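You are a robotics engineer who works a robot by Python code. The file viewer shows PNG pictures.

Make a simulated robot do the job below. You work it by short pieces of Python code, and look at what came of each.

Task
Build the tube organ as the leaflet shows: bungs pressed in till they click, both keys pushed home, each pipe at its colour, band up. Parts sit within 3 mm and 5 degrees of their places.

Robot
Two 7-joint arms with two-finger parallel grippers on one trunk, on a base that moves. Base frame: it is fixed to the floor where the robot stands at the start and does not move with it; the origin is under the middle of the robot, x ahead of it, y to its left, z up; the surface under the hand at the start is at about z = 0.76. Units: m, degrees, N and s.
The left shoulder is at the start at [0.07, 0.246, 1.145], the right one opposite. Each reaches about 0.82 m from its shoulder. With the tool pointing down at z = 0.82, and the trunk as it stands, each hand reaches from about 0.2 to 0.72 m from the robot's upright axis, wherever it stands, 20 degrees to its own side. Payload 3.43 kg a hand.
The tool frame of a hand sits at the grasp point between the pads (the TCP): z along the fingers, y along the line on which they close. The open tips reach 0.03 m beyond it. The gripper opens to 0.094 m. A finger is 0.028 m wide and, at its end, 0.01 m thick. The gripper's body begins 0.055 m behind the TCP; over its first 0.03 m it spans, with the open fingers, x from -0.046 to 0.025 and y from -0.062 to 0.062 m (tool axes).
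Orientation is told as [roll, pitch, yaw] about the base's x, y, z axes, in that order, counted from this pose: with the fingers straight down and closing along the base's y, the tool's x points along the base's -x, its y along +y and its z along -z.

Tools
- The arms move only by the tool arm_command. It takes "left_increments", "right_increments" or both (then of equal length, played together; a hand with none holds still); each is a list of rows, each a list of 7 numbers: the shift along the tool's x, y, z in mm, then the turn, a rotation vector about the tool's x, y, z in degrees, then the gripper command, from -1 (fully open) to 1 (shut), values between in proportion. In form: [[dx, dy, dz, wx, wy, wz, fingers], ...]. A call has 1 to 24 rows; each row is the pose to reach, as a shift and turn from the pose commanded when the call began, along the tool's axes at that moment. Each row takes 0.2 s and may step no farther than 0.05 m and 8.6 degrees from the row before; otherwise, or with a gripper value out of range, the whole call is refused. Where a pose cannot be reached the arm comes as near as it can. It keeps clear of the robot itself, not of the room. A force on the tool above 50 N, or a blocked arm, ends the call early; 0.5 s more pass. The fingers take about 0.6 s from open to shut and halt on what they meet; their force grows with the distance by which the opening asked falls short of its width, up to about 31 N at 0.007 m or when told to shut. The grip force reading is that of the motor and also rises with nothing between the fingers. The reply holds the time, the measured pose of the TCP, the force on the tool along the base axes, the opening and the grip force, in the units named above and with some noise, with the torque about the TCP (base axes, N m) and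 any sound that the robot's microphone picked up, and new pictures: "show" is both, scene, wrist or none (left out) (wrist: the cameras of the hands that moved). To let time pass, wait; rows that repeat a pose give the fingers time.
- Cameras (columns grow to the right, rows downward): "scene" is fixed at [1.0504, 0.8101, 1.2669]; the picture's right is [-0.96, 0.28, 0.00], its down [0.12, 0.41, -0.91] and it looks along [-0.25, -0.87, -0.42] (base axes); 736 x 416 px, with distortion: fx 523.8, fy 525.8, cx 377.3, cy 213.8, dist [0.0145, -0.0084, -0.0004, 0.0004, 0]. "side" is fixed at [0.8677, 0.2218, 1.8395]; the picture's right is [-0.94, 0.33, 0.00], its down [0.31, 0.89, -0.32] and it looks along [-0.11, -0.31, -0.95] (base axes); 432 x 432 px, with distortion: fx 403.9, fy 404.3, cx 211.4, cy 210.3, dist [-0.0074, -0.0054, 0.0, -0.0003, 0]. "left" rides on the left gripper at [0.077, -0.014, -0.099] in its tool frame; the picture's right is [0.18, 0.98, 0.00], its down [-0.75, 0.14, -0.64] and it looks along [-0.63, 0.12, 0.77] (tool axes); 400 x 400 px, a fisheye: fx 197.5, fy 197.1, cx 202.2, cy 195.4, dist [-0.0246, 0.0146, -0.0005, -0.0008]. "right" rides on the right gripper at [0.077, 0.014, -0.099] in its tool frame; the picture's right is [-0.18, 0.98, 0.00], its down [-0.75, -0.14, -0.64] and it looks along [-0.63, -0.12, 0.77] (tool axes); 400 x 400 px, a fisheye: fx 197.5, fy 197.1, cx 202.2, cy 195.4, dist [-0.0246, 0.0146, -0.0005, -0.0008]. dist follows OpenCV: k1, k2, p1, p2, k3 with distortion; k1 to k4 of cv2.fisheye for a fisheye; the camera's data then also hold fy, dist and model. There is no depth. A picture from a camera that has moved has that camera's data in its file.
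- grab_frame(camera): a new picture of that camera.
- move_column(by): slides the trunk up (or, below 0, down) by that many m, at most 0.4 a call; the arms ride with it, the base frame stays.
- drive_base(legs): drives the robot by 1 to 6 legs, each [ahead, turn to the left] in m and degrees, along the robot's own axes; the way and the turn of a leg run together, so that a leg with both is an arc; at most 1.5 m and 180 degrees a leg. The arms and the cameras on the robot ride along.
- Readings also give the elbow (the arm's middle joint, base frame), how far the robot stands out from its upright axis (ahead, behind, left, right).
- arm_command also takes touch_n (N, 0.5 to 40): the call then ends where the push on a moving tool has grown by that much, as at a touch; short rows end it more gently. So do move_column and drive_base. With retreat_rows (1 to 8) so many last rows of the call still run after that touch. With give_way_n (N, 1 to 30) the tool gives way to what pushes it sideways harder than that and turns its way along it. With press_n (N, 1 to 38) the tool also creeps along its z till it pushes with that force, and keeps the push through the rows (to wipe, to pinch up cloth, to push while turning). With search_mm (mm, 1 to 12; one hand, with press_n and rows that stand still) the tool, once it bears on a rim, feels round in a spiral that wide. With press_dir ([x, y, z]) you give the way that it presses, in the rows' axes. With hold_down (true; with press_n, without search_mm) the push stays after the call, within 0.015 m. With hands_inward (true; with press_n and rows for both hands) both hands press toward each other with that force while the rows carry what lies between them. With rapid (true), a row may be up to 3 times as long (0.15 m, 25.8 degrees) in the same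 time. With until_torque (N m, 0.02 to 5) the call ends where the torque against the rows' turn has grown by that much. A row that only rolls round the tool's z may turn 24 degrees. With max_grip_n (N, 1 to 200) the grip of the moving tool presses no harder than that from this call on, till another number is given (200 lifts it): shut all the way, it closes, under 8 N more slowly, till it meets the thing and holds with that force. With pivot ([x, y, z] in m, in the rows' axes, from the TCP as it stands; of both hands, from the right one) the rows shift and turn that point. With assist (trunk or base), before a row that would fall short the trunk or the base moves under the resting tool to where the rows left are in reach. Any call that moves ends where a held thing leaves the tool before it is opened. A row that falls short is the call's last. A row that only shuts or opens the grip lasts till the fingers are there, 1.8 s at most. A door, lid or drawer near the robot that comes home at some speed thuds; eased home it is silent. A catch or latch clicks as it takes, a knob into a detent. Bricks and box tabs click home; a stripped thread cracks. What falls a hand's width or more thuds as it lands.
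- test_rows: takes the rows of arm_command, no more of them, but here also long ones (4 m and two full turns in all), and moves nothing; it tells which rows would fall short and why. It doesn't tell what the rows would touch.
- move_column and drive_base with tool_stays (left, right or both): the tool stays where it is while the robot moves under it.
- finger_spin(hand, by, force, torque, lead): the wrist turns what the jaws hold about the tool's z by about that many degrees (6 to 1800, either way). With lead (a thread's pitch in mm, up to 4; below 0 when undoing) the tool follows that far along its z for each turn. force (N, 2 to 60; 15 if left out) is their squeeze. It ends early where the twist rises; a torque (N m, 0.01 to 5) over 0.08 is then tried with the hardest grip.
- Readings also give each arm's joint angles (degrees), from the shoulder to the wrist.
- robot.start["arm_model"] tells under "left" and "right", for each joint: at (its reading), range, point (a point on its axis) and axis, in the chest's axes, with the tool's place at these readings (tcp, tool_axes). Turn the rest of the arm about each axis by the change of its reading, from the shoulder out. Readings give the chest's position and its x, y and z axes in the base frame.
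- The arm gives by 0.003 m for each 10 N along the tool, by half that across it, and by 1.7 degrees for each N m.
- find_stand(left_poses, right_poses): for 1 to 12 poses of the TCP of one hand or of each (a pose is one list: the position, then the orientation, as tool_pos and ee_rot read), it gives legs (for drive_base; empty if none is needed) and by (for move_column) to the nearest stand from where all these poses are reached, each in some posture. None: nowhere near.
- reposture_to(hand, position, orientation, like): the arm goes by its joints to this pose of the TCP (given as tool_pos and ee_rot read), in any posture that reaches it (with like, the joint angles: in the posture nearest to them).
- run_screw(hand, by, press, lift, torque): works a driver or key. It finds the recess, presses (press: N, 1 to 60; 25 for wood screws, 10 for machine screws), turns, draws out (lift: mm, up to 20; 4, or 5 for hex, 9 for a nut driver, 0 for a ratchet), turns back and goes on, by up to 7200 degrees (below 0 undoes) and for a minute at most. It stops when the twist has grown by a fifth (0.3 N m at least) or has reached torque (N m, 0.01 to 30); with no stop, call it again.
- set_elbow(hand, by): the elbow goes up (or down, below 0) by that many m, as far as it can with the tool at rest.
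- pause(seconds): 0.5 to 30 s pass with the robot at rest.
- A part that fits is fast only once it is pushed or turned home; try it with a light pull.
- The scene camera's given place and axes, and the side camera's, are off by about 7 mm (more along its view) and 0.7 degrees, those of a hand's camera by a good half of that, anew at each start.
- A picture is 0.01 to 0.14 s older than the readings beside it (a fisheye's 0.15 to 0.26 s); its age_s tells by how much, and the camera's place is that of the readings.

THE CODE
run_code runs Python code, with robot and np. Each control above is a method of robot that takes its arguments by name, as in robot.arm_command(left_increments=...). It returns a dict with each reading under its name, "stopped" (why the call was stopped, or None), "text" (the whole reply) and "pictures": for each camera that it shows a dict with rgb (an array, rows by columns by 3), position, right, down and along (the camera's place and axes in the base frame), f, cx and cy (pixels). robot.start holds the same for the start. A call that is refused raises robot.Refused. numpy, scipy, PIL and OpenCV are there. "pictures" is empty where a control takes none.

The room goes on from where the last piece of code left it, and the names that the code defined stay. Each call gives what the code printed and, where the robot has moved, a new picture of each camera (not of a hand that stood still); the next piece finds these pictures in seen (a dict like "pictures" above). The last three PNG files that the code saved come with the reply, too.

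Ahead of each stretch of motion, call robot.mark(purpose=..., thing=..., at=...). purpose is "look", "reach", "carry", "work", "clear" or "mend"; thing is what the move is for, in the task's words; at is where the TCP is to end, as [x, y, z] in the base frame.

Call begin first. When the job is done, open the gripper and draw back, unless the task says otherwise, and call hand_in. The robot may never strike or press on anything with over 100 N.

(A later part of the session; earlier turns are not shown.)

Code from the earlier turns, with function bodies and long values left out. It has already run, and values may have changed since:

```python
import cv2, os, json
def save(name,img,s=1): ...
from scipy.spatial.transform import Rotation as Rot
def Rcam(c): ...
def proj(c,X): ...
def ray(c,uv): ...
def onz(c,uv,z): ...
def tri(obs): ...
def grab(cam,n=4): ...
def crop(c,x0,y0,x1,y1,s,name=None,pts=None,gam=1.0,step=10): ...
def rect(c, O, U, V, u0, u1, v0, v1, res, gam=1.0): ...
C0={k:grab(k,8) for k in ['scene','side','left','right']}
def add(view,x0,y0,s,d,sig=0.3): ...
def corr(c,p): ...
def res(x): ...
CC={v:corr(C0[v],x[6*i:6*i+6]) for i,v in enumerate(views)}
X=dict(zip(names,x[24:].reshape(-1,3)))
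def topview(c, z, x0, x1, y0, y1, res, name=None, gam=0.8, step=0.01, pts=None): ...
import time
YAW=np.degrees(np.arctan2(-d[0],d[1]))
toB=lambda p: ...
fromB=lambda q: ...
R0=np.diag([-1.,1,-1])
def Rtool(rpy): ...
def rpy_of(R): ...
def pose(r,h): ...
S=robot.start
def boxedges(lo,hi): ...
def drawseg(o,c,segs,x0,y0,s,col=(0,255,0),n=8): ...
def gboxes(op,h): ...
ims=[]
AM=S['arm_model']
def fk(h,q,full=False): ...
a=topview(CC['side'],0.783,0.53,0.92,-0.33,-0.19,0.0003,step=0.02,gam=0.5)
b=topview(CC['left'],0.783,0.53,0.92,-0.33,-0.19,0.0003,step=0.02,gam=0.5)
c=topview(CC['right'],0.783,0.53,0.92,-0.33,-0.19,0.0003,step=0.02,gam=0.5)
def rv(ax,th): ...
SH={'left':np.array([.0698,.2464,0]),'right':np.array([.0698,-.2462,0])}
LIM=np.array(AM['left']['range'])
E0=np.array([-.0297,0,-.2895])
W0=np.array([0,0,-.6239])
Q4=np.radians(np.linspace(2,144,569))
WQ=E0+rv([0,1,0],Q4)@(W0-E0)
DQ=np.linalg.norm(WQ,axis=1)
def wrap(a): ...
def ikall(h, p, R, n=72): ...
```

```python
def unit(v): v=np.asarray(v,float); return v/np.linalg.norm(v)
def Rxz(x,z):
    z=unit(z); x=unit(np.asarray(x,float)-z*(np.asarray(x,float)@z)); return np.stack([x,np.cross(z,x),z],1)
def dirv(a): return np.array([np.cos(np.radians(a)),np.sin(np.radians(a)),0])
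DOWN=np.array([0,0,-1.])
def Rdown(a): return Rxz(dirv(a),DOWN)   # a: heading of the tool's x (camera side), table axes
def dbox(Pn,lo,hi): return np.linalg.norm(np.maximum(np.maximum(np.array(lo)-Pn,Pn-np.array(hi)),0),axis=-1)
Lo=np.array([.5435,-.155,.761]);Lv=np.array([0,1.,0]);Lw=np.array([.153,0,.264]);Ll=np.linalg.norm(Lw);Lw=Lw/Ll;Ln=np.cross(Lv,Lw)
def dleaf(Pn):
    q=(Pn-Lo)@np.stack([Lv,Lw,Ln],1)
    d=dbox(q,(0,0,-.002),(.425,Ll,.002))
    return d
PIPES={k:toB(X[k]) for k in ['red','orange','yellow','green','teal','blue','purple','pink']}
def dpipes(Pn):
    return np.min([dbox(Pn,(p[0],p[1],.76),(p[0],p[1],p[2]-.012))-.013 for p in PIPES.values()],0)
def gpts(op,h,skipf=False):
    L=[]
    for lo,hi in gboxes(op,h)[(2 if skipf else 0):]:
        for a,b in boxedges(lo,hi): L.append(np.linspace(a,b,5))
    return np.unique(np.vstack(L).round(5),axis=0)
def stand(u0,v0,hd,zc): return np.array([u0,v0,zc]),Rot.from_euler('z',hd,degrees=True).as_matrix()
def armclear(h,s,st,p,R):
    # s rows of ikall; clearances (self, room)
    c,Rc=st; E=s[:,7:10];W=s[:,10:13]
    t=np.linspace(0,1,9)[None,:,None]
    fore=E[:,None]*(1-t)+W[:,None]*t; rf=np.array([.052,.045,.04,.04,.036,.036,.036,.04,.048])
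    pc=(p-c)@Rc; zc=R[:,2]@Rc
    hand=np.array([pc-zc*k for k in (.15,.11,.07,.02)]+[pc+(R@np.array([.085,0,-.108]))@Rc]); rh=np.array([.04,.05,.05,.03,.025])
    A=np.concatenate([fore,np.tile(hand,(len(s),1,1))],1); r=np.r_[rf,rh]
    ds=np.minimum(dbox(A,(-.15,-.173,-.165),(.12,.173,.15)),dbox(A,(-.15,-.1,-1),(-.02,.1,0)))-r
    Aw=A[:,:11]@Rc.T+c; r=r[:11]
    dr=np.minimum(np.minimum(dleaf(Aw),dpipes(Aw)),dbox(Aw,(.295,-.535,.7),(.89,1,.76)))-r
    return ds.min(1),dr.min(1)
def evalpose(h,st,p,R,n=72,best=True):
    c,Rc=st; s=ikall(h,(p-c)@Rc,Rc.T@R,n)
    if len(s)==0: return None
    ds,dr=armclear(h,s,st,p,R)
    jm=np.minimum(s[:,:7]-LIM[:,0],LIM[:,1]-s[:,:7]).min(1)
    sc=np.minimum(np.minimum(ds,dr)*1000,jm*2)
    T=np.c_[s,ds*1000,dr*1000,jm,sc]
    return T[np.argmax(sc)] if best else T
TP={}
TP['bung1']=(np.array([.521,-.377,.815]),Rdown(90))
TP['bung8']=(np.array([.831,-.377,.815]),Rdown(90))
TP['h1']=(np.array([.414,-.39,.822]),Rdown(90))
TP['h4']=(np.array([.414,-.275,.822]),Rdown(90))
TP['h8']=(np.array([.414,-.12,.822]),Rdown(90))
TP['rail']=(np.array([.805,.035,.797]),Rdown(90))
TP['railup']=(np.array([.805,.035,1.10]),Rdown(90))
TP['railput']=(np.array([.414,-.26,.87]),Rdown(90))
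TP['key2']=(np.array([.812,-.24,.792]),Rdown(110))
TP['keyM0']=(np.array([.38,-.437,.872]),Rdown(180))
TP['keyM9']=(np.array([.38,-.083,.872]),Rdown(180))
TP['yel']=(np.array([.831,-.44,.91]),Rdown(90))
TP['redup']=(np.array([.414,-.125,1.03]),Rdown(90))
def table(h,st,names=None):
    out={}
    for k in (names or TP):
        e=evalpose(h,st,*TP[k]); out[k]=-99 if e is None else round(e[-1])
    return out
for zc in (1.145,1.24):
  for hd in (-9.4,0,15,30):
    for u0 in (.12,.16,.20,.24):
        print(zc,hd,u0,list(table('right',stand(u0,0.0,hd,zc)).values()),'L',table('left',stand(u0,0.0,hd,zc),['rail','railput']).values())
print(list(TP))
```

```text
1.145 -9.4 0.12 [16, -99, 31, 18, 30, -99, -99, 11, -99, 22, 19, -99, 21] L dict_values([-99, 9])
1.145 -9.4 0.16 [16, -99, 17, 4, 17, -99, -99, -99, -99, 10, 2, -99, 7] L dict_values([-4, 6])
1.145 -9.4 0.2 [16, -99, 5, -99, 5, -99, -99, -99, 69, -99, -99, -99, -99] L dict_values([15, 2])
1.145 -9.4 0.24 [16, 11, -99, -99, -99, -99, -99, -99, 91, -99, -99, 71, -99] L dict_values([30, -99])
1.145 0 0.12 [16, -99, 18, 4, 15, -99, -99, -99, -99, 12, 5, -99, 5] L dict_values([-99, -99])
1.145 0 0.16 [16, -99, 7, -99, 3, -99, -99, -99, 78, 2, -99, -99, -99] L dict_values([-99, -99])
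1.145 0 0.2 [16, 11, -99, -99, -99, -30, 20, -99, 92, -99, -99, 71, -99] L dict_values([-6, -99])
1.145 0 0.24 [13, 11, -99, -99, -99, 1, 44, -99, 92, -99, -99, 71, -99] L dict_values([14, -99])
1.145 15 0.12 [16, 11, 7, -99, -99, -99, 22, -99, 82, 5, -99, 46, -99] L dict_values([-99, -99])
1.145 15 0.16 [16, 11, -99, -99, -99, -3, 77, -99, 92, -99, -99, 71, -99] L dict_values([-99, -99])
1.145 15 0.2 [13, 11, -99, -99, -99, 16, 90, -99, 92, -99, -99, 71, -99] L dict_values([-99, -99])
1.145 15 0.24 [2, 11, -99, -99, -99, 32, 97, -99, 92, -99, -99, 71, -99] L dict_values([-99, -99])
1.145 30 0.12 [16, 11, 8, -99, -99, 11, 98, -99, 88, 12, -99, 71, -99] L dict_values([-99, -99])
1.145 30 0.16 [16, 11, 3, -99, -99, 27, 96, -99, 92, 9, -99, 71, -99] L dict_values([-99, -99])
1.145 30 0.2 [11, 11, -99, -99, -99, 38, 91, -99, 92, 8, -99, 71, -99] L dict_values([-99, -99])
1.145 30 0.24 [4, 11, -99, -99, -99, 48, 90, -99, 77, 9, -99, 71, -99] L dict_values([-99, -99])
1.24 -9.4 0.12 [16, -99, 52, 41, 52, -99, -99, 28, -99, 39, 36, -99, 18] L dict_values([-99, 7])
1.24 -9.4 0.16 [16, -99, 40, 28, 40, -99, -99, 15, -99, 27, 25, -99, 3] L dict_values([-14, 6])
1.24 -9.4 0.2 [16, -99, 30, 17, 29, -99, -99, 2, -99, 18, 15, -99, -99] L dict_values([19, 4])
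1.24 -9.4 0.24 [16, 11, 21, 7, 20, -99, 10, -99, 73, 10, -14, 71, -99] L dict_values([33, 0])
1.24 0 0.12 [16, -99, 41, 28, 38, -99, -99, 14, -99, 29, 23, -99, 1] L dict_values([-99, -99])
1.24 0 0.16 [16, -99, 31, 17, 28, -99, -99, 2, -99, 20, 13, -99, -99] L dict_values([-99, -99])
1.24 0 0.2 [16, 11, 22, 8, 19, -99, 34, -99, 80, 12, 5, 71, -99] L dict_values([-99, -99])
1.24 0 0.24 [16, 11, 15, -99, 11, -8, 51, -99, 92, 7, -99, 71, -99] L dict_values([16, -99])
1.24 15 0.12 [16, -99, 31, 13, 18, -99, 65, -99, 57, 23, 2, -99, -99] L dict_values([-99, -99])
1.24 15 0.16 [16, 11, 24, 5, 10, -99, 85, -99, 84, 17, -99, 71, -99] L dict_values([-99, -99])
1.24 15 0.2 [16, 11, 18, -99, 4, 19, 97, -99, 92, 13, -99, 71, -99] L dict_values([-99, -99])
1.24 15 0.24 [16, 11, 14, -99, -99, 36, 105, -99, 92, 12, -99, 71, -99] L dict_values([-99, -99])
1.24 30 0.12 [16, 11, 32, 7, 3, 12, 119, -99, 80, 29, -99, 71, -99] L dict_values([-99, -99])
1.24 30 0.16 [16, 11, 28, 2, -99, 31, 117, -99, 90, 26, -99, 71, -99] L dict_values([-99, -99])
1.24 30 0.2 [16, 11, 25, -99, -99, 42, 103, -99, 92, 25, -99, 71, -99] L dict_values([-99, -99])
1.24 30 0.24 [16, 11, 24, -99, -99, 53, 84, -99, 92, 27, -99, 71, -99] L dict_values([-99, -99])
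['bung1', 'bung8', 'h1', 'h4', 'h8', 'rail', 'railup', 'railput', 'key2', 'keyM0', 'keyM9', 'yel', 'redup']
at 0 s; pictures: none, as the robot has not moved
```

```python
print('leg foot',toB(onz(CC['scene'],(356.5,388),0.0)), 'leg top', toB(onz(CC['right'],(190,73),0.0)))
crop(C0['scene'],250,190,450,416,5,'a.png',gam=0.8,step=20)
resu=[]
t0=time.time()
for zc in (1.17,1.21,1.25):
  for hd in (-10,0,10,20):
    for v0 in (-.08,-.14,-.2,-.26):
      for u0 in (.12,.14,.16,.18,.20,.22):
        st=stand(u0,v0,hd,zc)
        c,Rc=st; W=TP['bung8'][0]+[0,0,.19]; d=np.linalg.norm(W-(c+Rc@SH['right']))
        if d>0.62: continue
        a=table('right',st,['h1','h4','h8','railput','keyM0','keyM9','redup']); b=table('left',st,['rail','railup','railput','keyM9'])
        resu.append((min(a['h1'],a['h4'],a['h8']),zc,hd,v0,u0,round(d,3),list(a.values()),list(b.values())))
print(time.time()-t0)
for r in sorted(resu,reverse=True)[:60]: print(r)
```

```text
leg foot [ 0.6414 -0.5941  0.    ] leg top [ 0.3205 -0.504   0.    ]
3.217332124710083
(16, 1.25, 0, -0.26, 0.22, np.float64(0.608), [16, 43, 37, 30, -99, -2, 24], [20, 121, 30, -99])
(15, 1.25, 20, -0.26, 0.12, np.float64(0.619), [15, 36, 79, 26, -99, 62, 51], [-99, -99, 53, 39])
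(14, 1.25, 10, -0.26, 0.18, np.float64(0.603), [14, 38, 55, 29, -99, 37, 50], [-99, 80, 55, 6])
(13, 1.25, 0, -0.2, 0.2, np.float64(0.616), [13, 31, 61, 21, -99, 16, 43], [13, 119, 49, 0])
(12, 1.25, 20, -0.14, 0.12, np.float64(0.613), [12, 14, 45, 0, -99, 38, 6], [-99, -99, 7, 59])
(12, 1.25, 0, -0.08, 0.2, np.float64(0.614), [13, 12, 39, -99, -99, 16, -99], [4, 91, 21, 16])
(11, 1.25, 20, -0.08, 0.12, np.float64(0.619), [18, 11, 30, -99, 5, 19, -99], [-99, -99, -99, 56])
(11, 1.25, 20, -0.2, 0.12, np.float64(0.613), [11, 23, 64, 11, -99, 60, 27], [-99, -99, 31, 47])
(11, 1.25, 20, -0.26, 0.14, np.float64(0.601), [11, 32, 77, 23, -99, 60, 48], [-99, -99, 56, 32])
(11, 1.25, 10, -0.08, 0.16, np.float64(0.614), [15, 11, 35, -99, -99, 26, -99], [-99, -99, 4, 51])
(11, 1.25, 10, -0.2, 0.16, np.float64(0.613), [11, 27, 72, 16, -99, 62, 36], [-99, 50, 51, 21])
(10, 1.25, 10, -0.14, 0.16, np.float64(0.611), [10, 17, 52, 4, -99, 46, 13], [-99, 31, 28, 34])
(10, 1.25, 10, -0.26, 0.2, np.float64(0.585), [10, 35, 53, 26, -99, 35, 46], [-99, 93, 46, 1])
(10, 1.25, 0, -0.14, 0.2, np.float64(0.612), [10, 19, 57, 7, -99, 16, 19], [11, 107, 44, 15])
(9, 1.25, 0, -0.2, 0.22, np.float64(0.598), [9, 27, 56, 17, -99, -2, 24], [21, 124, 30, -99])
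(8, 1.25, 20, -0.14, 0.14, np.float64(0.595), [8, 10, 42, -99, -99, 35, 1], [-99, -99, 10, 53])
(8, 1.25, 0, -0.08, 0.22, np.float64(0.596), [9, 8, 36, -99, -99, -2, -99], [17, 98, 20, -2])
(7, 1.25, 20, -0.2, 0.14, np.float64(0.595), [7, 19, 61, 7, -99, 57, 24], [-99, -99, 33, 40])
(7, 1.25, 20, -0.26, 0.16, np.float64(0.583), [7, 29, 75, 19, -99, 57, 45], [-99, -99, 58, 25])
(7, 1.25, 10, -0.08, 0.18, np.float64(0.596), [11, 7, 32, -99, -99, 23, -99], [-99, 34, 5, 32])
(7, 1.25, 10, -0.2, 0.18, np.float64(0.595), [7, 23, 69, 12, -99, 52, 32], [-99, 70, 52, 16])
(7, 1.25, 10, -0.26, 0.22, np.float64(0.568), [7, 33, 52, 24, -99, 24, 42], [-5, 103, 27, -99])
(7, 1.21, 0, -0.26, 0.2, np.float64(0.611), [7, 35, 37, 29, -99, 12, 28], [14, 111, 29, -99])
(6, 1.25, 20, -0.08, 0.14, np.float64(0.601), [14, 6, 26, -99, 1, 16, -99], [-99, -99, -99, 58])
(6, 1.25, 10, -0.14, 0.18, np.float64(0.593), [6, 13, 48, -99, -99, 42, 9], [-99, 55, 29, 30])
(6, 1.25, 0, -0.14, 0.22, np.float64(0.594), [6, 15, 54, 3, -99, -2, 16], [20, 114, 30, -2])
(5, 1.25, 20, -0.26, 0.18, np.float64(0.565), [5, 27, 72, 17, -99, 54, 43], [-99, -99, 55, 19])
(4, 1.25, 20, -0.14, 0.16, np.float64(0.577), [4, 7, 39, -99, -99, 33, -99], [-99, -99, 12, 47])
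(4, 1.25, 10, -0.08, 0.2, np.float64(0.578), [7, 4, 29, -99, -99, 13, -99], [-99, 49, 6, 13])
(4, 1.25, 10, -0.2, 0.2, np.float64(0.577), [4, 20, 66, 9, -99, 33, 29], [-99, 81, 36, 11])
(4, 1.21, 10, -0.26, 0.16, np.float64(0.607), [4, 30, 56, 24, -99, 37, 53], [-99, 32, 52, 1])
(4, 1.21, 0, -0.08, 0.18, np.float64(0.618), [5, 4, 32, -99, -99, 25, 3], [-6, 81, 20, 27])
(3, 1.25, 20, -0.08, 0.16, np.float64(0.583), [11, 3, 23, -99, -99, 14, -99], [-99, -99, -99, 41])
(3, 1.25, 20, -0.2, 0.16, np.float64(0.577), [3, 16, 58, 4, -99, 55, 21], [-99, -99, 35, 34])
(3, 1.25, 10, -0.14, 0.2, np.float64(0.574), [3, 9, 46, -99, -99, 23, 6], [-99, 67, 26, 23])
(3, 1.21, 10, -0.2, 0.14, np.float64(0.617), [3, 19, 65, 11, -99, 59, 39], [-99, -99, 49, 17])
(3, 1.21, 0, -0.26, 0.22, np.float64(0.593), [3, 32, 33, 25, -99, -8, 24], [20, 112, 25, -99])
(2, 1.25, 20, -0.26, 0.2, np.float64(0.548), [2, 25, 69, 15, -99, 51, 41], [-99, 27, 37, 13])
(2, 1.21, 20, -0.26, 0.12, np.float64(0.604), [2, 24, 76, 17, -99, 62, 51], [-99, -99, 53, 30])
(2, 1.21, 10, -0.08, 0.14, np.float64(0.618), [6, 2, 28, -99, -99, 20, -99], [-99, -99, 2, 48])
(2, 1.21, 10, -0.14, 0.14, np.float64(0.615), [2, 8, 45, -99, -99, 40, 17], [-99, -99, 26, 31])
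(2, 1.21, 0, -0.14, 0.18, np.float64(0.616), [2, 11, 50, 1, -99, 32, 23], [1, 98, 43, 8])
(1, 1.25, 20, -0.14, 0.18, np.float64(0.559), [1, 4, 37, -99, -99, 32, -99], [-99, -99, 14, 41])
(1, 1.25, 20, -0.26, 0.22, np.float64(0.53), [1, 23, 66, 13, -99, 46, 40], [-99, 57, 19, 7])
(1, 1.25, 10, -0.08, 0.22, np.float64(0.56), [5, 1, 26, -99, -99, -4, -99], [-99, 59, 6, -4])
(1, 1.25, 10, -0.2, 0.22, np.float64(0.559), [1, 18, 64, 6, -99, 14, 27], [-4, 91, 18, 7])
(1, 1.17, 0, -0.26, 0.18, np.float64(0.618), [1, 30, 36, 26, -99, 0, 32], [3, 104, 26, -99])
(0, 1.25, 20, -0.2, 0.18, np.float64(0.559), [0, 13, 56, 1, -99, 54, 18], [-99, -99, 35, 28])
(0, 1.21, 10, -0.26, 0.18, np.float64(0.588), [0, 27, 54, 20, -99, 35, 50], [-99, 78, 46, -99])
(-99, 1.25, 20, -0.08, 0.22, np.float64(0.53), [4, -99, 17, -99, -99, -11, -99], [-99, 8, -99, -11])
(-99, 1.25, 20, -0.08, 0.2, np.float64(0.547), [6, -99, 19, -99, -99, 5, -99], [-99, -99, -99, 5])
(-99, 1.25, 20, -0.08, 0.18, np.float64(0.565), [8, -99, 21, -99, -99, 12, -99], [-99, -99, -99, 23])
(-99, 1.25, 20, -0.14, 0.22, np.float64(0.523), [-99, -99, 33, -99, -99, 7, -99], [-99, 31, -15, 7])
(-99, 1.25, 20, -0.14, 0.2, np.float64(0.541), [-99, 2, 35, -99, -99, 24, -99], [-99, -99, 1, 24])
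(-99, 1.25, 20, -0.2, 0.22, np.float64(0.523), [-99, 9, 53, -99, -99, 26, 14], [-99, 46, 1, 17])
(-99, 1.25, 20, -0.2, 0.2, np.float64(0.541), [-99, 11, 54, -99, -99, 44, 16], [-99, 22, 18, 22])
(-99, 1.25, 10, -0.14, 0.22, np.float64(0.556), [-99, 7, 43, -99, -99, 5, 3], [-10, 76, 8, 5])
(-99, 1.21, 20, -0.08, 0.22, np.float64(0.513), [-99, -99, 4, -99, -99, -99, -99], [-99, 1, -99, -19])
(-99, 1.21, 20, -0.08, 0.2, np.float64(0.531), [-99, -99, 6, -99, -99, 0, -99], [-99, -99, -99, 0])
(-99, 1.21, 20, -0.08, 0.18, np.float64(0.549), [-99, -99, 8, -99, -99, 2, -99], [-99, -99, -99, 19])
at 0 s; pictures: a.png
```

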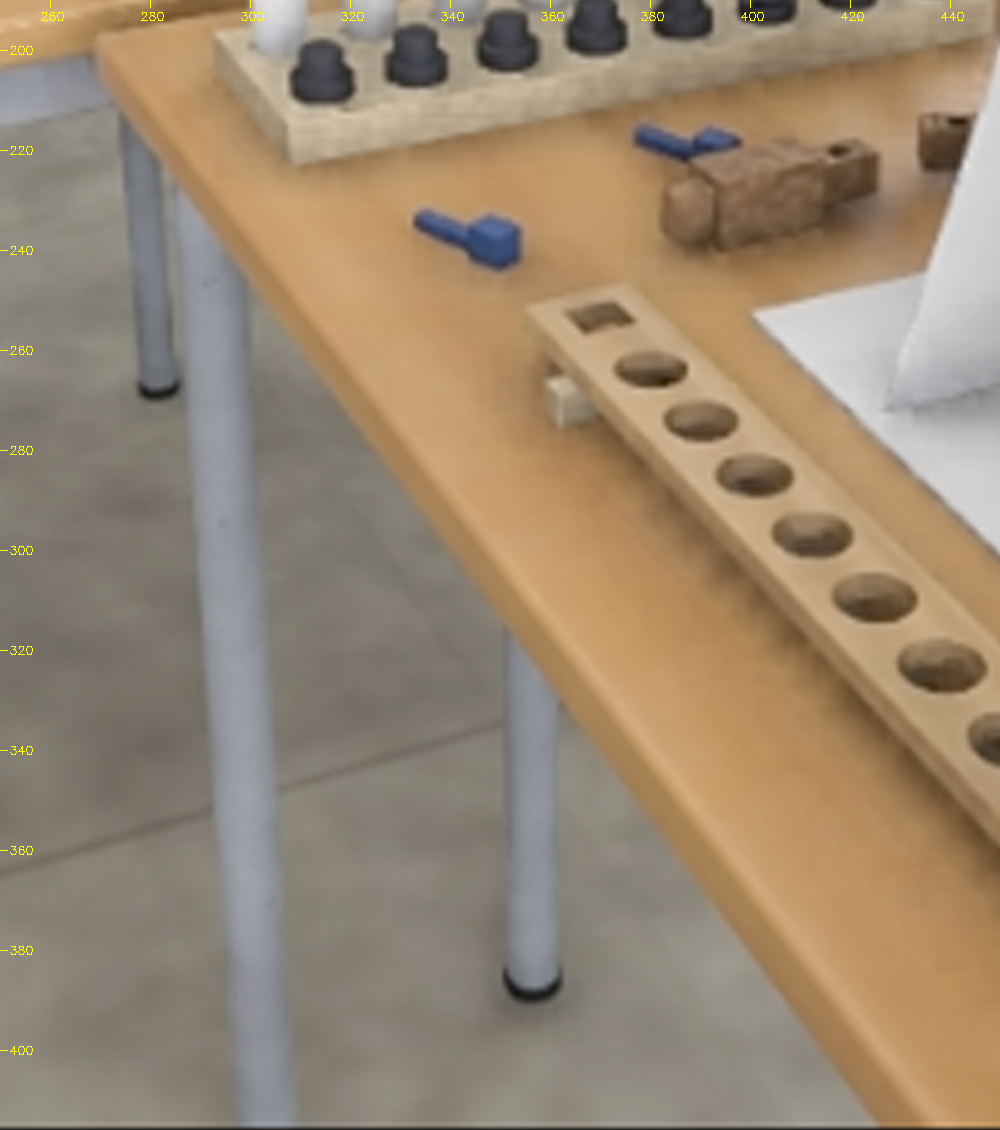

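```python
ZT=0.760
POST={'A':(toB([.563,-.1138,0]),-14.1-YAW),'B':(toB([.7515,-.0995,0]),193.5-YAW)}  # foot shoulder centre, heading foot->top
print(POST)
def post_grasp(name,t,camtop=True,sg=0.032):
    o,a=POST[name]; pv=dirv(a); Z=np.array([0,0,1.]); tr=np.radians(t)
    Rp=np.stack([Z,np.cross(pv,Z),pv],1)  # post axes: hole axis, across, length
    op=np.array([o[0],o[1],ZT+.0125])
    az=-(np.cos(tr)*Z+np.sin(tr)*pv); R=Rxz(pv if camtop else -pv,az)
    dl=(0.0125-(0.0025+.014*np.sin(tr)))/np.cos(tr)
    p=op+pv*sg-az*(0.03-dl)
    return p,R,(Rp.T@(p-op),Rp.T@R)
def post_place(rel,v,hsign=-1,dz=0):
    hh=np.array([hsign,0,0.]);Z=np.array([0,0,1.]); Rp=np.stack([hh,np.cross(Z,hh),Z],1)
    return np.array([.4142,v,.7825+dz])+Rp@rel[0],Rp@rel[1]
def handclear(p,R,op,h,pipes=True):
    G=gpts(op,h)@R.T+p
    return dict(leaf=round(dleaf(G).min()*1000),pipes=round(dpipes(G).min()*1000),z=round((G[:,2].min()-ZT)*1000,1),zbody=round(((gpts(op,h,True)@R.T+p)[:,2].min()-ZT)*1000))
for nm in 'AB':
  for ct in (True,False):
    for t in (0,15,30,45):
        p,R,rel=post_grasp(nm,t,ct); print(nm,ct,t,handclear(p,R,.045,'right'),[handclear(*post_place(rel,v,s),.03,'right') for v,s in ((-.4367,-1),(-.083,1))])
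def show(h,st,p,R):
    e=evalpose(h,st,p,R)
    return None if e is None else (int(e[-1]),int(e[13]))
for st_ in [(0.0,0,-9.4,1.145),(0.05,-.12,0,1.25),(0.1,-.12,0,1.25),(0.14,-.12,0,1.25),(0.2,-.12,0,1.25)]:
    st=stand(*st_); print(st_)
    for nm,ct in (('A',True),('B',True),('B',False)):
      for t in (20,30,45):
        p,R,rel=post_grasp(nm,t,ct)
        print('  ',nm,ct,t,[(h,show(h,st,p,R),show(h,st,*post_place(rel,-.4367)),show(h,st,*post_place(rel,-.083))) for h in ('right','left')])
```

```text
{'A': (array([ 0.5367, -0.2045,  0.    ]), np.float64(-23.534129304002306)), 'B': (array([ 0.725 , -0.2213,  0.    ]), np.float64(184.0658706959977))}
A True 0 {'leaf': 13, 'pipes': 145, 'z': np.float64(2.5), 'zbody': 22} [{'leaf': 288, 'pipes': 84, 'z': np.float64(8.5), 'zbody': 8}, {'leaf': 10, 'pipes': 287, 'z': np.float64(8.5), 'zbody': 8}]
A True 15 {'leaf': 14, 'pipes': 128, 'z': np.float64(2.5), 'zbody': 22} [{'leaf': 291, 'pipes': 84, 'z': np.float64(30.4), 'zbody': 30}, {'leaf': 17, 'pipes': 287, 'z': np.float64(30.4), 'zbody': 30}]
A True 30 {'leaf': 25, 'pipes': 116, 'z': np.float64(2.5), 'zbody': 20} [{'leaf': 292, 'pipes': 84, 'z': np.float64(40.6), 'zbody': 51}, {'leaf': 34, 'pipes': 287, 'z': np.float64(40.6), 'zbody': 51}]
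A True 45 {'leaf': 33, 'pipes': 111, 'z': np.float64(2.5), 'zbody': 17} [{'leaf': 292, 'pipes': 84, 'z': np.float64(44.5), 'zbody': 59}, {'leaf': 59, 'pipes': 289, 'z': np.float64(44.5), 'zbody': 59}]
A False 0 {'leaf': 13, 'pipes': 150, 'z': np.float64(2.5), 'zbody': 22} [{'leaf': 288, 'pipes': 84, 'z': np.float64(-47.5), 'zbody': -47}, {'leaf': 11, 'pipes': 287, 'z': np.float64(-47.5), 'zbody': -47}]
A False 15 {'leaf': 14, 'pipes': 141, 'z': np.float64(2.5), 'zbody': 22} [{'leaf': 291, 'pipes': 84, 'z': np.float64(-14.7), 'zbody': -15}, {'leaf': 0, 'pipes': 287, 'z': np.float64(-14.7), 'zbody': -15}]
A False 30 {'leaf': 25, 'pipes': 128, 'z': np.float64(2.5), 'zbody': 20} [{'leaf': 292, 'pipes': 84, 'z': np.float64(24.4), 'zbody': 24}, {'leaf': 0, 'pipes': 287, 'z': np.float64(24.4), 'zbody': 24}]
A False 45 {'leaf': 33, 'pipes': 118, 'z': np.float64(2.5), 'zbody': 17} [{'leaf': 292, 'pipes': 84, 'z': np.float64(44.5), 'zbody': 59}, {'leaf': 0, 'pipes': 289, 'z': np.float64(44.5), 'zbody': 59}]
B True 0 {'leaf': 38, 'pipes': 147, 'z': np.float64(2.5), 'zbody': 22} [{'leaf': 288, 'pipes': 84, 'z': np.float64(8.5), 'zbody': 8}, {'leaf': 10, 'pipes': 287, 'z': np.float64(8.5), 'zbody': 8}]
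B True 15 {'leaf': 24, 'pipes': 145, 'z': np.float64(2.5), 'zbody': 22} [{'leaf': 291, 'pipes': 84, 'z': np.float64(30.4), 'zbody': 30}, {'leaf': 17, 'pipes': 287, 'z': np.float64(30.4), 'zbody': 30}]
B True 30 {'leaf': 23, 'pipes': 143, 'z': np.float64(2.5), 'zbody': 20} [{'leaf': 292, 'pipes': 84, 'z': np.float64(40.6), 'zbody': 51}, {'leaf': 34, 'pipes': 287, 'z': np.float64(40.6), 'zbody': 51}]
B True 45 {'leaf': 22, 'pipes': 141, 'z': np.float64(2.5), 'zbody': 17} [{'leaf': 292, 'pipes': 84, 'z': np.float64(44.5), 'zbody': 59}, {'leaf': 59, 'pipes': 289, 'z': np.float64(44.5), 'zbody': 59}]
B False 0 {'leaf': 38, 'pipes': 147, 'z': np.float64(2.5), 'zbody': 22} [{'leaf': 288, 'pipes': 84, 'z': np.float64(-47.5), 'zbody': -48}, {'leaf': 11, 'pipes': 287, 'z': np.float64(-47.5), 'zbody': -48}]
B False 15 {'leaf': 24, 'pipes': 145, 'z': np.float64(2.5), 'zbody': 22} [{'leaf': 291, 'pipes': 84, 'z': np.float64(-14.7), 'zbody': -15}, {'leaf': 0, 'pipes': 287, 'z': np.float64(-14.7), 'zbody': -15}]
B False 30 {'leaf': 23, 'pipes': 143, 'z': np.float64(2.5), 'zbody': 20} [{'leaf': 292, 'pipes': 84, 'z': np.float64(24.4), 'zbody': 24}, {'leaf': 0, 'pipes': 287, 'z': np.float64(24.4), 'zbody': 24}]
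B False 45 {'leaf': 22, 'pipes': 141, 'z': np.float64(2.5), 'zbody': 17} [{'leaf': 292, 'pipes': 84, 'z': np.float64(44.5), 'zbody': 59}, {'leaf': 0, 'pipes': 289, 'z': np.float64(44.5), 'zbody': 59}]
(0.0, 0, -9.4, 1.145)
   A True 20 [('right', None, (47, 0), (45, 59)), ('left', None, None, (50, -180))]
   A True 30 [('right', None, (40, 9), (38, 49)), ('left', None, None, (65, 135))]
   A True 45 [('right', None, (37, 20), (34, 40)), ('left', None, None, (59, 85))]
   B True 20 [('right', (24, 4), (47, 0), (45, 59)), ('left', None, None, (50, -180))]
   B True 30 [('right', (23, 29), (40, 9), (38, 49)), ('left', None, None, (65, 135))]
   B True 45 [('right', (26, 4), (37, 20), (34, 40)), ('left', None, None, (59, 85))]
   B False 20 [('right', (24, 15), (47, -35), (45, 59)), ('left', None, None, (50, -180))]
   B False 30 [('right', (23, 15), (40, -35), (38, 49)), ('left', None, None, (65, 135))]
   B False 45 [('right', (26, 9), (37, -29), (34, 40)), ('left', None, None, (59, 85))]
(0.05, -0.12, 0, 1.25)
   A True 20 [('right', (31, 24), (50, -29), (50, -180)), ('left', None, None, (50, -180))]
   A True 30 [('right', None, (41, -35), (72, 135)), ('left', None, None, (65, 95))]
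   A True 45 [('right', None, (28, -20), (74, 130)), ('left', None, None, (52, 75))]
   B True 20 [('right', (24, 9), (50, -29), (50, -180)), ('left', None, None, (50, -180))]
   B True 30 [('right', (23, 9), (41, -35), (72, 135)), ('left', None, None, (65, 95))]
   B True 45 [('right', (26, 15), (28, -20), (74, 130)), ('left', None, None, (52, 75))]
   B False 20 [('right', (24, 9), (50, -29), (50, -180)), ('left', None, None, (50, -180))]
   B False 30 [('right', (23, 9), (41, -35), (72, 135)), ('left', None, None, (65, 95))]
   B False 45 [('right', (26, 15), (28, -35), (74, 130)), ('left', None, None, (52, 75))]
(0.1, -0.12, 0, 1.25)
   A True 20 [('right', (31, 29), (50, -24), (50, -180)), ('left', None, None, (50, -180))]
   A True 30 [('right', (39, 34), (36, -55), (72, -180)), ('left', None, None, (60, -180))]
   A True 45 [('right', None, (20, -45), (67, -180)), ('left', None, None, (45, -180))]
   B True 20 [('right', (24, 9), (50, -24), (50, -180)), ('left', None, None, (50, -180))]
   B True 30 [('right', (23, 9), (36, -55), (72, -180)), ('left', (5, 109), None, (60, -180))]
   B True 45 [('right', (26, 15), (20, -45), (67, -180)), ('left', (15, 114), None, (45, -180))]
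   B False 20 [('right', (24, 9), (50, -24), (50, -180)), ('left', None, None, (50, -180))]
   B False 30 [('right', (23, 9), (36, -55), (72, -180)), ('left', (5, 109), None, (60, -180))]
   B False 45 [('right', (26, 15), (20, -49), (67, -180)), ('left', (15, 114), None, (45, -180))]
(0.14, -0.12, 0, 1.25)
   A True 20 [('right', (31, 29), (49, -45), (44, -180)), ('left', None, None, (44, -180))]
   A True 30 [('right', (39, 34), (34, -65), (58, -180)), ('left', None, None, (58, -180))]
   A True 45 [('right', (59, 45), (16, -70), (64, -180)), ('left', None, None, (42, -180))]
   B True 20 [('right', (24, 15), (49, -45), (44, -180)), ('left', (15, 109), None, (44, -180))]
   B True 30 [('right', (23, 15), (34, -65), (58, -180)), ('left', (23, 109), None, (58, -180))]
   B True 45 [('right', (26, 20), (16, -70), (64, -180)), ('left', (26, 114), None, (42, -180))]
   B False 20 [('right', (24, 15), (49, -45), (44, -180)), ('left', (15, 109), None, (44, -180))]
   B False 30 [('right', (23, 15), (34, -65), (58, -180)), ('left', (23, 109), None, (58, -180))]
   B False 45 [('right', (26, 20), (16, -70), (64, -180)), ('left', (26, 114), None, (42, -180))]
(0.2, -0.12, 0, 1.25)
   A True 20 [('right', (31, 29), (50, -70), (-15, -180)), ('left', (21, 114), None, (-15, -180))]
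   A True 30 [('right', (39, 34), (35, -85), (-1, -180)), ('left', None, None, (-1, -180))]
   A True 45 [('right', (59, 49), (14, -115), (30, -180)), ('left', None, None, (30, -180))]
   B True 20 [('right', (24, 15), (50, -70), (-15, -180)), ('left', (24, 80), None, (-15, -180))]
   B True 30 [('right', (23, 15), (35, -85), (-1, -180)), ('left', (23, 80), None, (-1, -180))]
   B True 45 [('right', (26, 20), (14, -115), (30, -180)), ('left', (26, 95), None, (30, -180))]
   B False 20 [('right', (24, 15), (50, -70), (-15, -180)), ('left', (24, 80), None, (-15, -180))]
   B False 30 [('right', (23, 15), (35, -85), (-1, -180)), ('left', (23, 80), None, (-1, -180))]
   B False 45 [('right', (26, 20), (14, -115), (30, -180)), ('left', (26, 95), None, (30, -180))]
at 0 s; pictures: none, as the robot has not moved
```

```python
HV=[-.3942,-.3556,-.3171,-.2789,-.2406,-.202,-.1638,-.1255]
BU=[.5205+i*.0443 for i in range(8)]
def sc(h,st,p,R,dmax=.612):
    c,Rc=st
    if np.linalg.norm(p-.19*R[:,2]-(c+Rc@SH[h]))>dmax: return -99
    T=evalpose(h,st,p,R,n=48,best=False)
    if T is None: return -99
    T=T[(T[:,13]>-70)&(T[:,13]<125)]
    return -99 if len(T)==0 else T[:,-1].max()
def A3(*a): return np.array(a,float)
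PH={}
PH['bfar']=[('right',A3(BU[7],-.377,.815),Rdown(90))]+[('right',A3(.414,HV[i]+.005,.84),Rdown(90)) for i in (5,7)]
PH['bnear']=[('right',A3(BU[4],-.377,.815),Rdown(90))]+[('right',A3(.414,HV[i]+.005,.84),Rdown(90)) for i in (0,2,3,4)]
pA,RA,relA=post_grasp('A',20);pB,RBp,relB=post_grasp('B',20)
PH['posts']=[('right',pA,RA),('right',pB,RBp),('right',*post_place(relA,-.4367,dz=.03)),('right',*post_place(relB,-.083,dz=.03))]
PH['railL']=[('left',*TP['rail']),('left',*TP['railput']),('left',TP['railput'][0]+[0,0,.05],Rdown(90))]
PH['keyK2']=[('right',*TP['key2']),('right',*TP['keyM9'])]
PH['keyK1']=[('right',A3(.69,-.275,.792),Rdown(110)),('right',*TP['keyM0'])]
PH['p14']=[('right',A3(.831,-.44,.91),Rdown(90)),('right',A3(.414,HV[7],1.02),Rdown(90)),('right',A3(.414,HV[5],.99),Rdown(90)),('right',A3(.414,HV[4],.98),Rdown(90))]
PH['p58']=[('right',A3(.786,-.44,.89),Rdown(90)),('right',A3(.414,HV[3],.97),Rdown(90)),('right',A3(.414,HV[2],.96),Rdown(90)),('right',A3(.414,HV[0],.94),Rdown(90))]
def line(vv,hd,zc,us=np.arange(.04,.261,.02)):
    print('v',vv,'hd',hd,'zc',zc,'   u0:',np.round(us,2))
    for k,L in PH.items():
        row=[]
        for u0 in us:
            st=stand(u0,vv+(u0-.2)*np.tan(np.radians(hd)),hd,zc)
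            m=min(sc(h,st,p,R) for h,p,R in L); row.append('  .' if m<-50 else '%3d'%m)
        print('   %-6s'%k,' '.join(row))
for a in [(-.033,-9.4,1.25),(-.033,-9.4,1.19),(-.15,0,1.25),(-.15,0,1.19),(-.15,-9.4,1.25),(-.15,10,1.25),(0,0,1.25)]: line(*a)
```

```text
v -0.033 hd -9.4 zc 1.25    u0: [0.04 0.06 0.08 0.1  0.12 0.14 0.16 0.18 0.2  0.22 0.24 0.26]
   bfar     .   .   .   .   .   .   .   .   .   .   .   7
   bnear    .   .   .   .   0   0   0   0   0   0   0   0
   posts    .  24  24  24  24  24  10   .   .   .   .   .
   railL    .   .   .   .   .   .   .  11  16  14  13  11
   keyK2    .   .   .   .   .   .   .   .   .   . -13 -24
   keyK1    .   .   .   .  36  30  23  18  12   7   3   .
   p14      .   .   .   .   .   .   .   .   .   .   .   .
   p58      .   .   .   .   .   .   .   .   .   .   .   .
v -0.033 hd -9.4 zc 1.19    u0: [0.04 0.06 0.08 0.1  0.12 0.14 0.16 0.18 0.2  0.22 0.24 0.26]
   bfar     .   .   .   .   .   .   .   .   .   .   .   .
   bnear    .   .   .   0   0   0   0   0   .   .   .   .
   posts   24  24  24  24  24   8   .   .   .   .   .   .
   railL    .   .   .   .   .   .   1  13  14  12  10   7
   keyK2    .   .   .   .   .   .   .   .   .  -2 -22 -43
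   keyK1    .   .   .  31  23  17  10   4   .   .   .   .
   p14      .   .   .   .   .   .   .   .   .   .   .   .
   p58      .   .   .   .   .   .   .   .   .   .   .   .
v -0.15 hd 0 zc 1.25    u0: [0.04 0.06 0.08 0.1  0.12 0.14 0.16 0.18 0.2  0.22 0.24 0.26]
   bfar     .   .   .   .   .   .   .   .   .  10  10  10
   bnear    .   .   0   0   0   0   0   0   0   .   .   .
   posts   24  24  24  24  20   0   .   .   .   .   .   .
   railL    .   .   .   .   .   .   .   .  11  19   6 -13
   keyK2    .   .   .   .   .   .   .   .   .  -1 -17 -25
   keyK1    .   .   .  13   7   1   .   .   .   .   .   .
   p14      .   .   .   .   .   .   .   .   .   .   .   .
   p58      .   .   .   .   .   .   .   .   .   .   .   .
v -0.15 hd 0 zc 1.19    u0: [0.04 0.06 0.08 0.1  0.12 0.14 0.16 0.18 0.2  0.22 0.24 0.26]
   bfar     .   .   .   .   .   .   .  10  10  10   6 -13
   bnear    .   0   0   0   0   0   .   .   .   .   .   .
   posts   16  14  12   3   .   .   .   .   .   .   .   .
   railL    .   .   .   .   .   .   .   2  12  19   4 -15
   keyK2    .   .   .   .   .   .   .   .  12  -7 -27 -47
   keyK1    .  12   5   .   .   .   .   .   .   .   .   .
   p14      .   .   .   .   .   .   .   .   .   .   .   .
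   p58      .   .   .   .   .   .   .   .   .   .   .   .
v -0.15 hd -9.4 zc 1.25    u0: [0.04 0.06 0.08 0.1  0.12 0.14 0.16 0.18 0.2  0.22 0.24 0.26]
   bfar     .   .   .   .   .   .   .   .   .   .   .  10
   bnear    .   .   .   .   0   0   0   0   0   0   0   0
   posts    .   .  24  24  24  24  14  -6   .   .   .   .
   railL    .   .   .   .   .   .  12  19  26  32  20   0
   keyK2    .   .   .   .   .   .   .   .   .   .   .   .
   keyK1    .   .   .   .   .  13   7   1   .   .   .   .
   p14      .   .   .   .   .   .   .   .   .   .   .   .
   p58      .   .   .   .   .   .   .   .   .   .   .   .
v -0.15 hd 10 zc 1.25    u0: [0.04 0.06 0.08 0.1  0.12 0.14 0.16 0.18 0.2  0.22 0.24 0.26]
   bfar     .   .   .   .   .   .  10  10  10  10  10  10
   bnear    0   0   0   0   0   0   0   .   .   .   .   .
   posts   24  24  20   5   .   .   .   .   .   .   .   .
   railL    .   .   .   .   .   .   .   .   .   . -16 -37
   keyK2    .   .   .   .   .   .   .  44  24   5 -11 -23
   keyK1    .  12   6   1   .   .   .   .   .   .   .   .
   p14      .   .   .   .   .   .   .   .   .   .   .   .
   p58      .   .   .   .   .   .   .   .   .   .   .   .
v 0 hd 0 zc 1.25    u0: [0.04 0.06 0.08 0.1  0.12 0.14 0.16 0.18 0.2  0.22 0.24 0.26]
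   bfar     .   .   .   .   .   .   .   .   .   1   .   .
   bnear    .   .   .   0   0   0   0   0   0   .   .   .
   posts   24  24  24  24  12   .   .   .   .   .   .   .
   railL    .   .   .   .   .   .   .   .   .   .   .   .
   keyK2    .   .   .   .   .   .   .   .   7  -1 -17 -25
   keyK1    .   .  42  36  31  26  22  18  15  12   9   8
   p14      .   .   .   .   .   .   .   .   .   .   .   .
   p58      .   .   .   .   .   .   .   .   .   .   .   .
at 0 s; pictures: none, as the robot has not moved
```

```python
def armclear(h,s,st,p,R):
    c,Rc=st; E=s[:,7:10];W=s[:,10:13]
    t=np.linspace(0,1,9)[None,:,None]
    fore=E[:,None]*(1-t)+W[:,None]*t; rf=np.array([.052,.045,.04,.04,.036,.036,.036,.04,.048])
    pc=(p-c)@Rc; zc=R[:,2]@Rc
    hand=np.array([pc-zc*k for k in (.15,.11,.07,.02)]+[pc+(R@np.array([.085,0,-.108]))@Rc]); rh=np.array([.04,.05,.05,.03,.025])
    A=np.concatenate([fore,np.tile(hand,(len(s),1,1))],1); r=np.r_[rf,rh]
    ds=np.minimum(dbox(A,(-.15,-.173,-.165),(.12,.173,.15)),dbox(A,(-.15,-.1,-1),(-.02,.1,0)))-r
    Aw=A[:,:9]@Rc.T+c; r=r[:9]
    dr=np.minimum(np.minimum(dleaf(Aw),dpipes(Aw)),dbox(Aw,(.295,-.535,.7),(.89,1,.76)))-r
    return ds.min(1),dr.min(1)
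def Rlean(az,t,camtop=True):
    # fingers point down and, by t degrees, toward heading az
    d=dirv(az); return Rxz(d if camtop else -d,DOWN*np.cos(np.radians(t))+d*np.sin(np.radians(t)))
def tipto(tip,R,k=0.02): return (np.asarray(tip,float)-k*R[:,2],R)
order=['red','orange','yellow','green','teal','blue','purple','pink']
PH['keyK2']=[('right',*TP['key2'])]
PH['keyK1']=[('right',A3(.69,-.275,.792),Rdown(110)),('right',*TP['keyM0']),('right',*TP['keyM9'])]
del PH['p14'],PH['p58']
for t in (30,):
  PH['pick%d'%t]=[('right',*tipto(PIPES[k]-[0,0,.012],Rlean(0,t,False))) for k in ('yellow','red','blue')]
  PH['put%d'%t]=[('right',*tipto([.414,HV[7-i],PIPES[k][2]-.012+.028+dz],Rlean(90,t,False))) for i,k in enumerate(order) for dz in (.07,)]
for a in [(-.033,-9.4,1.25),(-.08,-5,1.25),(-.08,0,1.25),(-.15,0,1.25),(-.15,0,1.22),(-.12,-4,1.23)]: line(*a)
```

```text
v -0.033 hd -9.4 zc 1.25    u0: [0.04 0.06 0.08 0.1  0.12 0.14 0.16 0.18 0.2  0.22 0.24 0.26]
   bfar     .   .   .   .   .   .   .   .   .   .   .   7
   bnear    .   .   .   .  38  32  25  19  14   9   4   0
   posts    .  35  35  35  35  34  10   .   .   .   .   .
   railL    .   .   .   .   .   .   .  11  16  14  13  11
   keyK2    .   .   .   .   .   .   .   .   .   .  60  71
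   keyK1    .   .   .   .  36  30  23  18  12   2 -13   .
   pick30   .   .   .   .   .  47  41  35  29  23  18  14
   put30   41  32  24  16   8   0   .   .   .   .   .   .
v -0.08 hd -5 zc 1.25    u0: [0.04 0.06 0.08 0.1  0.12 0.14 0.16 0.18 0.2  0.22 0.24 0.26]
   bfar     .   .   .   .   .   .   .   .   .   .  14  11
   bnear    .   .   .  38  32  26  20  14   9   4   0   .
   posts    .  35  35  35  31  11   .   .   .   .   .   .
   railL    .   .   .   .   .   .   .   5  18  24  20   0
   keyK2    .   .   .   .   .   .   .   .   .   .  69  78
   keyK1    .   .   .  27  21  15   9   4   .   .   .   .
   pick30   .   .   .   .  39  33  27  21  16  11   7   3
   put30   35  26  18  10   3   .   .   .   .   .   .   .
v -0.08 hd 0 zc 1.25    u0: [0.04 0.06 0.08 0.1  0.12 0.14 0.16 0.18 0.2  0.22 0.24 0.26]
   bfar     .   .   .   .   .   .   .   .   .  12   9   6
   bnear    .   .  38  31  25  19  14   8   4   0   .   .
   posts   35  35  35  30   9   .   .   .   .   .   .   .
   railL    .   .   .   .   .   .   .   .   4  15   6 -13
   keyK2    .   .   .   .   .   .   .   .  69  81  90  98
   keyK1    .   .  26  20  15   9   4   0   .   .   .   .
   pick30   .   .   .  39  33  27  22  17  12   8   5   2
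   put30   26  18  10   2   .   .   .   .   .   .   .   .
v -0.15 hd 0 zc 1.25    u0: [0.04 0.06 0.08 0.1  0.12 0.14 0.16 0.18 0.2  0.22 0.24 0.26]
   bfar     .   .   .   .   .   .   .   .   .  28  25  16
   bnear    .   .  38  31  25  19  14   8   4   .   .   .
   posts   35  35  35  35  20   0   .   .   .   .   .   .
   railL    .   .   .   .   .   .   .   .  11  19   6 -13
   keyK2    .   .   .   .   .   .   .   .   .  58  69  77
   keyK1    .   .   .  13   7   1   .   .   .   .   .   .
   pick30   .   .  38  32  25  19  14   9   4   0   .   .
   put30   28  20  12   5   .   .   .   .   .   .   .   .
v -0.15 hd 0 zc 1.22    u0: [0.04 0.06 0.08 0.1  0.12 0.14 0.16 0.18 0.2  0.22 0.24 0.26]
   bfar     .   .   .   .   .   .   .   .  24  20  11  -5
   bnear    .  37  30  23  16  10   4   .   .   .   .   .
   posts   28  26  24  21   0   .   .   .   .   .   .   .
   railL    .   .   .   .   .   .   .   1  13  20   6 -13
   keyK2    .   .   .   .   .   .   .   .   .  66  75  82
   keyK1    .   .  12   5   .   .   .   .   .   .   .   .
   pick30   .   .  30  24  17  11   5   .   .   .   .   .
   put30   25  17   9   1   .   .   .   .   .   .   .   .
v -0.12 hd -4 zc 1.23    u0: [0.04 0.06 0.08 0.1  0.12 0.14 0.16 0.18 0.2  0.22 0.24 0.26]
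   bfar     .   .   .   .   .   .   .   .   .  19  15   0
   bnear    .   .  39  32  25  19  13   7   1   .   .   .
   posts   35  35  32  30  19   .   .   .   .   .   .   .
   railL    .   .   .   .   .   .   .   9  18  24  15  -4
   keyK2    .   .   .   .   .   .   .   .   .  55  66  74
   keyK1    .   .   .  16   9   3   .   .   .   .   .   .
   pick30   .   .   .  35  28  21  15   9   4   .   .   .
   put30   32  23  15   7   .   .   .   .   .   .   .   .
at 0 s; pictures: none, as the robot has not moved
```

```python
def row(p0,Rr0,p,R,g): return list(np.round(Rr0.T@(p-p0)*1000,3))+list(np.round(Rot.from_matrix(Rr0.T@R).as_rotvec(degrees=True),3))+[float(g)]
def test_equiv(h,st,poses,r=None):
    r=r or S; c,Rc=st; p0,Rr0=pose(r,h); ch=np.array(r['chest position']); Ra=np.array(r['chest axes']).T
    rows=[row(p0,Rr0,ch+Ra@(Rc.T@(p-c)),Ra@Rc.T@R,-1) for p,R in poses]
    t=robot.test_rows(**{h+'_increments':rows}); return t
F=stand(.21,-.13,-2,1.23);N=stand(.10,-.126,-2,1.23)
t=test_equiv('right',F,[(A3(.65,-.36,.98),Rdown(90)),(A3(BU[7],-.377,.86),Rdown(90)),(A3(BU[7],-.377,.815),Rdown(90)),(A3(BU[7],-.377,.86),Rdown(90)),(A3(.414,HV[7],.86),Rdown(90)),(A3(.414,HV[7],.82),Rdown(90)),(A3(.414,HV[5],.86),Rdown(90)),(A3(.414,HV[3],.86),Rdown(90)),(A3(.414,HV[1],.86),Rdown(90)),(A3(.414,HV[0],.86),Rdown(90))])
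print(t)
t=test_equiv('right',N,[(A3(.55,-.36,.98),Rdown(90)),(A3(BU[4],-.377,.86),Rdown(90)),(A3(BU[4],-.377,.815),Rdown(90)),(A3(BU[5],-.377,.815),Rdown(90)),(A3(BU[6],-.377,.815),Rdown(90)),(A3(.414,HV[4],.86),Rdown(90)),(A3(.414,HV[0],.86),Rdown(90)),(A3(.414,HV[0],.82),Rdown(90))])
print(t)
t=test_equiv('left',F,[(A3(.70,.035,1.12),Rdown(90)),(A3(.805,.035,1.10),Rdown(90)),(A3(.805,.035,.797),Rdown(90)),(A3(.805,.035,1.10),Rdown(90)),(A3(.6,-.1,1.1),Rdown(90)),(A3(.414,-.26,.95),Rdown(90)),(A3(.414,-.26,.86),Rdown(90))])
print(t)
```

```text
{'stopped': None, 'text': "right hand would fall short: row 5, 6, 7, 8, 9, 10 (row 5: the arm would meet the robot's body; short by 0.243 m and 0.0 degrees; the last pose is in reach with the trunk moved by 0.05 m; with assist the robot looks for a place from which the rows are in reach)", 'right hand would fall short': "row 5, 6, 7, 8, 9, 10 (row 5: the arm would meet the robot's body; short by 0.243 m and 0.0 degrees; the last pose is in reach with the trunk moved by 0.05 m; with assist the robot looks for a place from which the rows are in reach)", 'pictures': {}}
{'stopped': None, 'text': 'right hand would fall short: row 5, 6 (row 5: the arm is stretched; short by 0.041 m and 0.0 degrees; another posture of the arm reaches the last pose; with assist the robot looks for a place from which the rows are in reach)', 'right hand would fall short': 'row 5, 6 (row 5: the arm is stretched; short by 0.041 m and 0.0 degrees; another posture of the arm reaches the last pose; with assist the robot looks for a place from which the rows are in reach)', 'pictures': {}}
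{'stopped': None, 'text': 'every row is in reach', 'every row is in reach': '', 'pictures': {}}
at 0 s; pictures: scene, side
```

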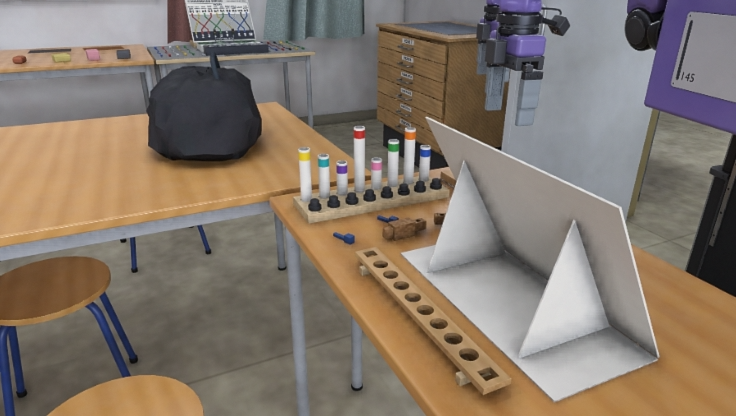

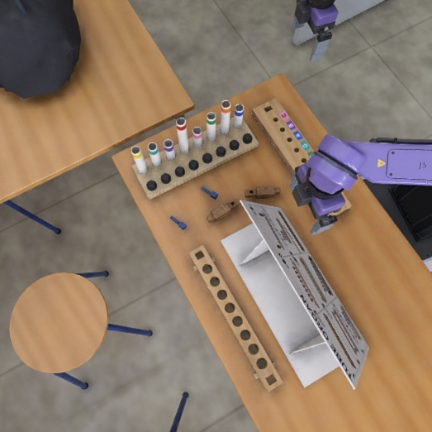

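```python
def test_equiv(st,right=None,left=None,r=None):
    r=r or S; c,Rc=st; ch=np.array(r['chest position']); Ra=np.array(r['chest axes']).T; kw={}
    n=max(len(right or []),len(left or []))
    for h,poses in (('right',right),('left',left)):
        if not poses: continue
        p0,Rr0=pose(r,h); poses=list(poses)+[poses[-1]]*(n-len(poses))
        kw[h+'_increments']=[row(p0,Rr0,ch+Ra@(Rc.T@(p-c)),Ra@Rc.T@R,-1) for p,R in poses]
    return robot.test_rows(**kw)['text']
def parkL(st): c,Rc=st; return (c+Rc@A3(.33,.34,-.13),Rdown(90))
F=stand(.22,-.125,-4,1.235);N=stand(.09,-.116,-4,1.235)
D=Rdown(90)
print(test_equiv(F,[(A3(.65,-.36,.98),D),(A3(BU[7],-.377,.86),D),(A3(BU[7],-.377,.815),D),(A3(BU[7],-.377,.86),D),(A3(.414,HV[7],.86),D),(A3(.414,HV[7],.82),D),(A3(.414,HV[7],.86),D),(A3(BU[6],-.377,.86),D),(A3(.414,HV[6],.86),D),(A3(.414,HV[5],.86),D),(A3(.414,HV[4],.86),D),(A3(.414,HV[3],.86),D),(A3(.414,HV[1],.86),D),(A3(.414,HV[0],.86),D)],[parkL(F)]))
print(test_equiv(N,[(A3(.55,-.36,.98),D),(A3(BU[4],-.377,.86),D),(A3(BU[4],-.377,.815),D),(A3(.414,HV[4],.86),D),(A3(BU[3],-.377,.86),D),(A3(.414,HV[3],.86),D),(A3(.414,HV[0],.86),D),(A3(.414,HV[0],.82),D)],[parkL(N)]))
up=lambda P,dz:(P[0]+[0,0,dz],P[1])
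for t in (20,30):
  pA,RA,relA=post_grasp('A',t);pB,RBp,relB=post_grasp('B',t)
  print(t,'A->M0',test_equiv(N,[(A3(.414,HV[0],.90),D),up((pA,RA),.08),(pA,RA),up((pA,RA),.08),post_place(relA,-.4367,dz=.06),post_place(relA,-.4367)],[parkL(N)]))
  print(t,'A->M9',test_equiv(N,[(A3(.414,HV[0],.90),D),up((pA,RA),.08),(pA,RA),up((pA,RA),.08),post_place(relA,-.083,dz=.06),post_place(relA,-.083)],[parkL(N)]))
  print(t,'B->M0',test_equiv(N,[(A3(.414,HV[0],.90),D),up((pB,RBp),.08),(pB,RBp),up((pB,RBp),.08),(A3(.55,-.3,.95),Rlean(0,40,True)@Rot.from_euler('z',90,degrees=True).as_matrix()),post_place(relB,-.4367,dz=.06),post_place(relB,-.4367)],[parkL(N)]))
  print(t,'B->M9',test_equiv(N,[(A3(.414,HV[0],.90),D),up((pB,RBp),.08),(pB,RBp),up((pB,RBp),.08),(A3(.55,-.3,.95),Rlean(0,40,True)@Rot.from_euler('z',90,degrees=True).as_matrix()),post_place(relB,-.083,dz=.06),post_place(relB,-.083)],[parkL(N)]))
```

```text
right hand would fall short: row 5, 6, 7, 8, 9, 10, 11, 12, 13, 14 (row 5: the arm would meet the robot's body; short by 0.253 m and 0.0 degrees; the last pose is in reach with the trunk moved by 0.05 m; with assist the robot looks for a place from which the rows are in reach)
right hand would fall short: row 4 (row 4: the arm would meet the robot's body; short by 0.076 m and 0.0 degrees; another posture of the arm reaches the last pose; with assist the robot looks for a place from which the rows are in reach)
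20 A->M0 every row is in reach
20 A->M9 every row is in reach
20 B->M0 right hand would fall short: row 2, 6, 7 (row 2: the arm would meet the robot's body; short by 0.231 m and 69.0 degrees; another posture of the arm reaches the last pose; with assist the robot looks for a place from which the rows are in reach)
20 B->M9 right hand would fall short: row 2, 6, 7 (row 2: the arm would meet the robot's body; short by 0.231 m and 69.0 degrees; another posture of the arm reaches the last pose; with assist the robot looks for a place from which the rows are in reach)
30 A->M0 every row is in reach
30 A->M9 right hand would fall short: row 5 (row 5: the arm would meet the robot's body; short by 0.034 m and 46.0 degrees; another posture of the arm reaches the last pose; with assist the robot looks for a place from which the rows are in reach)
30 B->M0 right hand would fall short: row 2, 6, 7 (row 2: the arm would meet the robot's body; short by 0.228 m and 71.0 degrees; another posture of the arm reaches the last pose; with assist the robot looks for a place from which the rows are in reach)
30 B->M9 right hand would fall short: row 2, 6, 7 (row 2: the arm would meet the robot's body; short by 0.228 m and 71.0 degrees; another posture of the arm reaches the last pose; with assist the robot looks for a place from which the rows are in reach)
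at 0 s; pictures: scene, side
```

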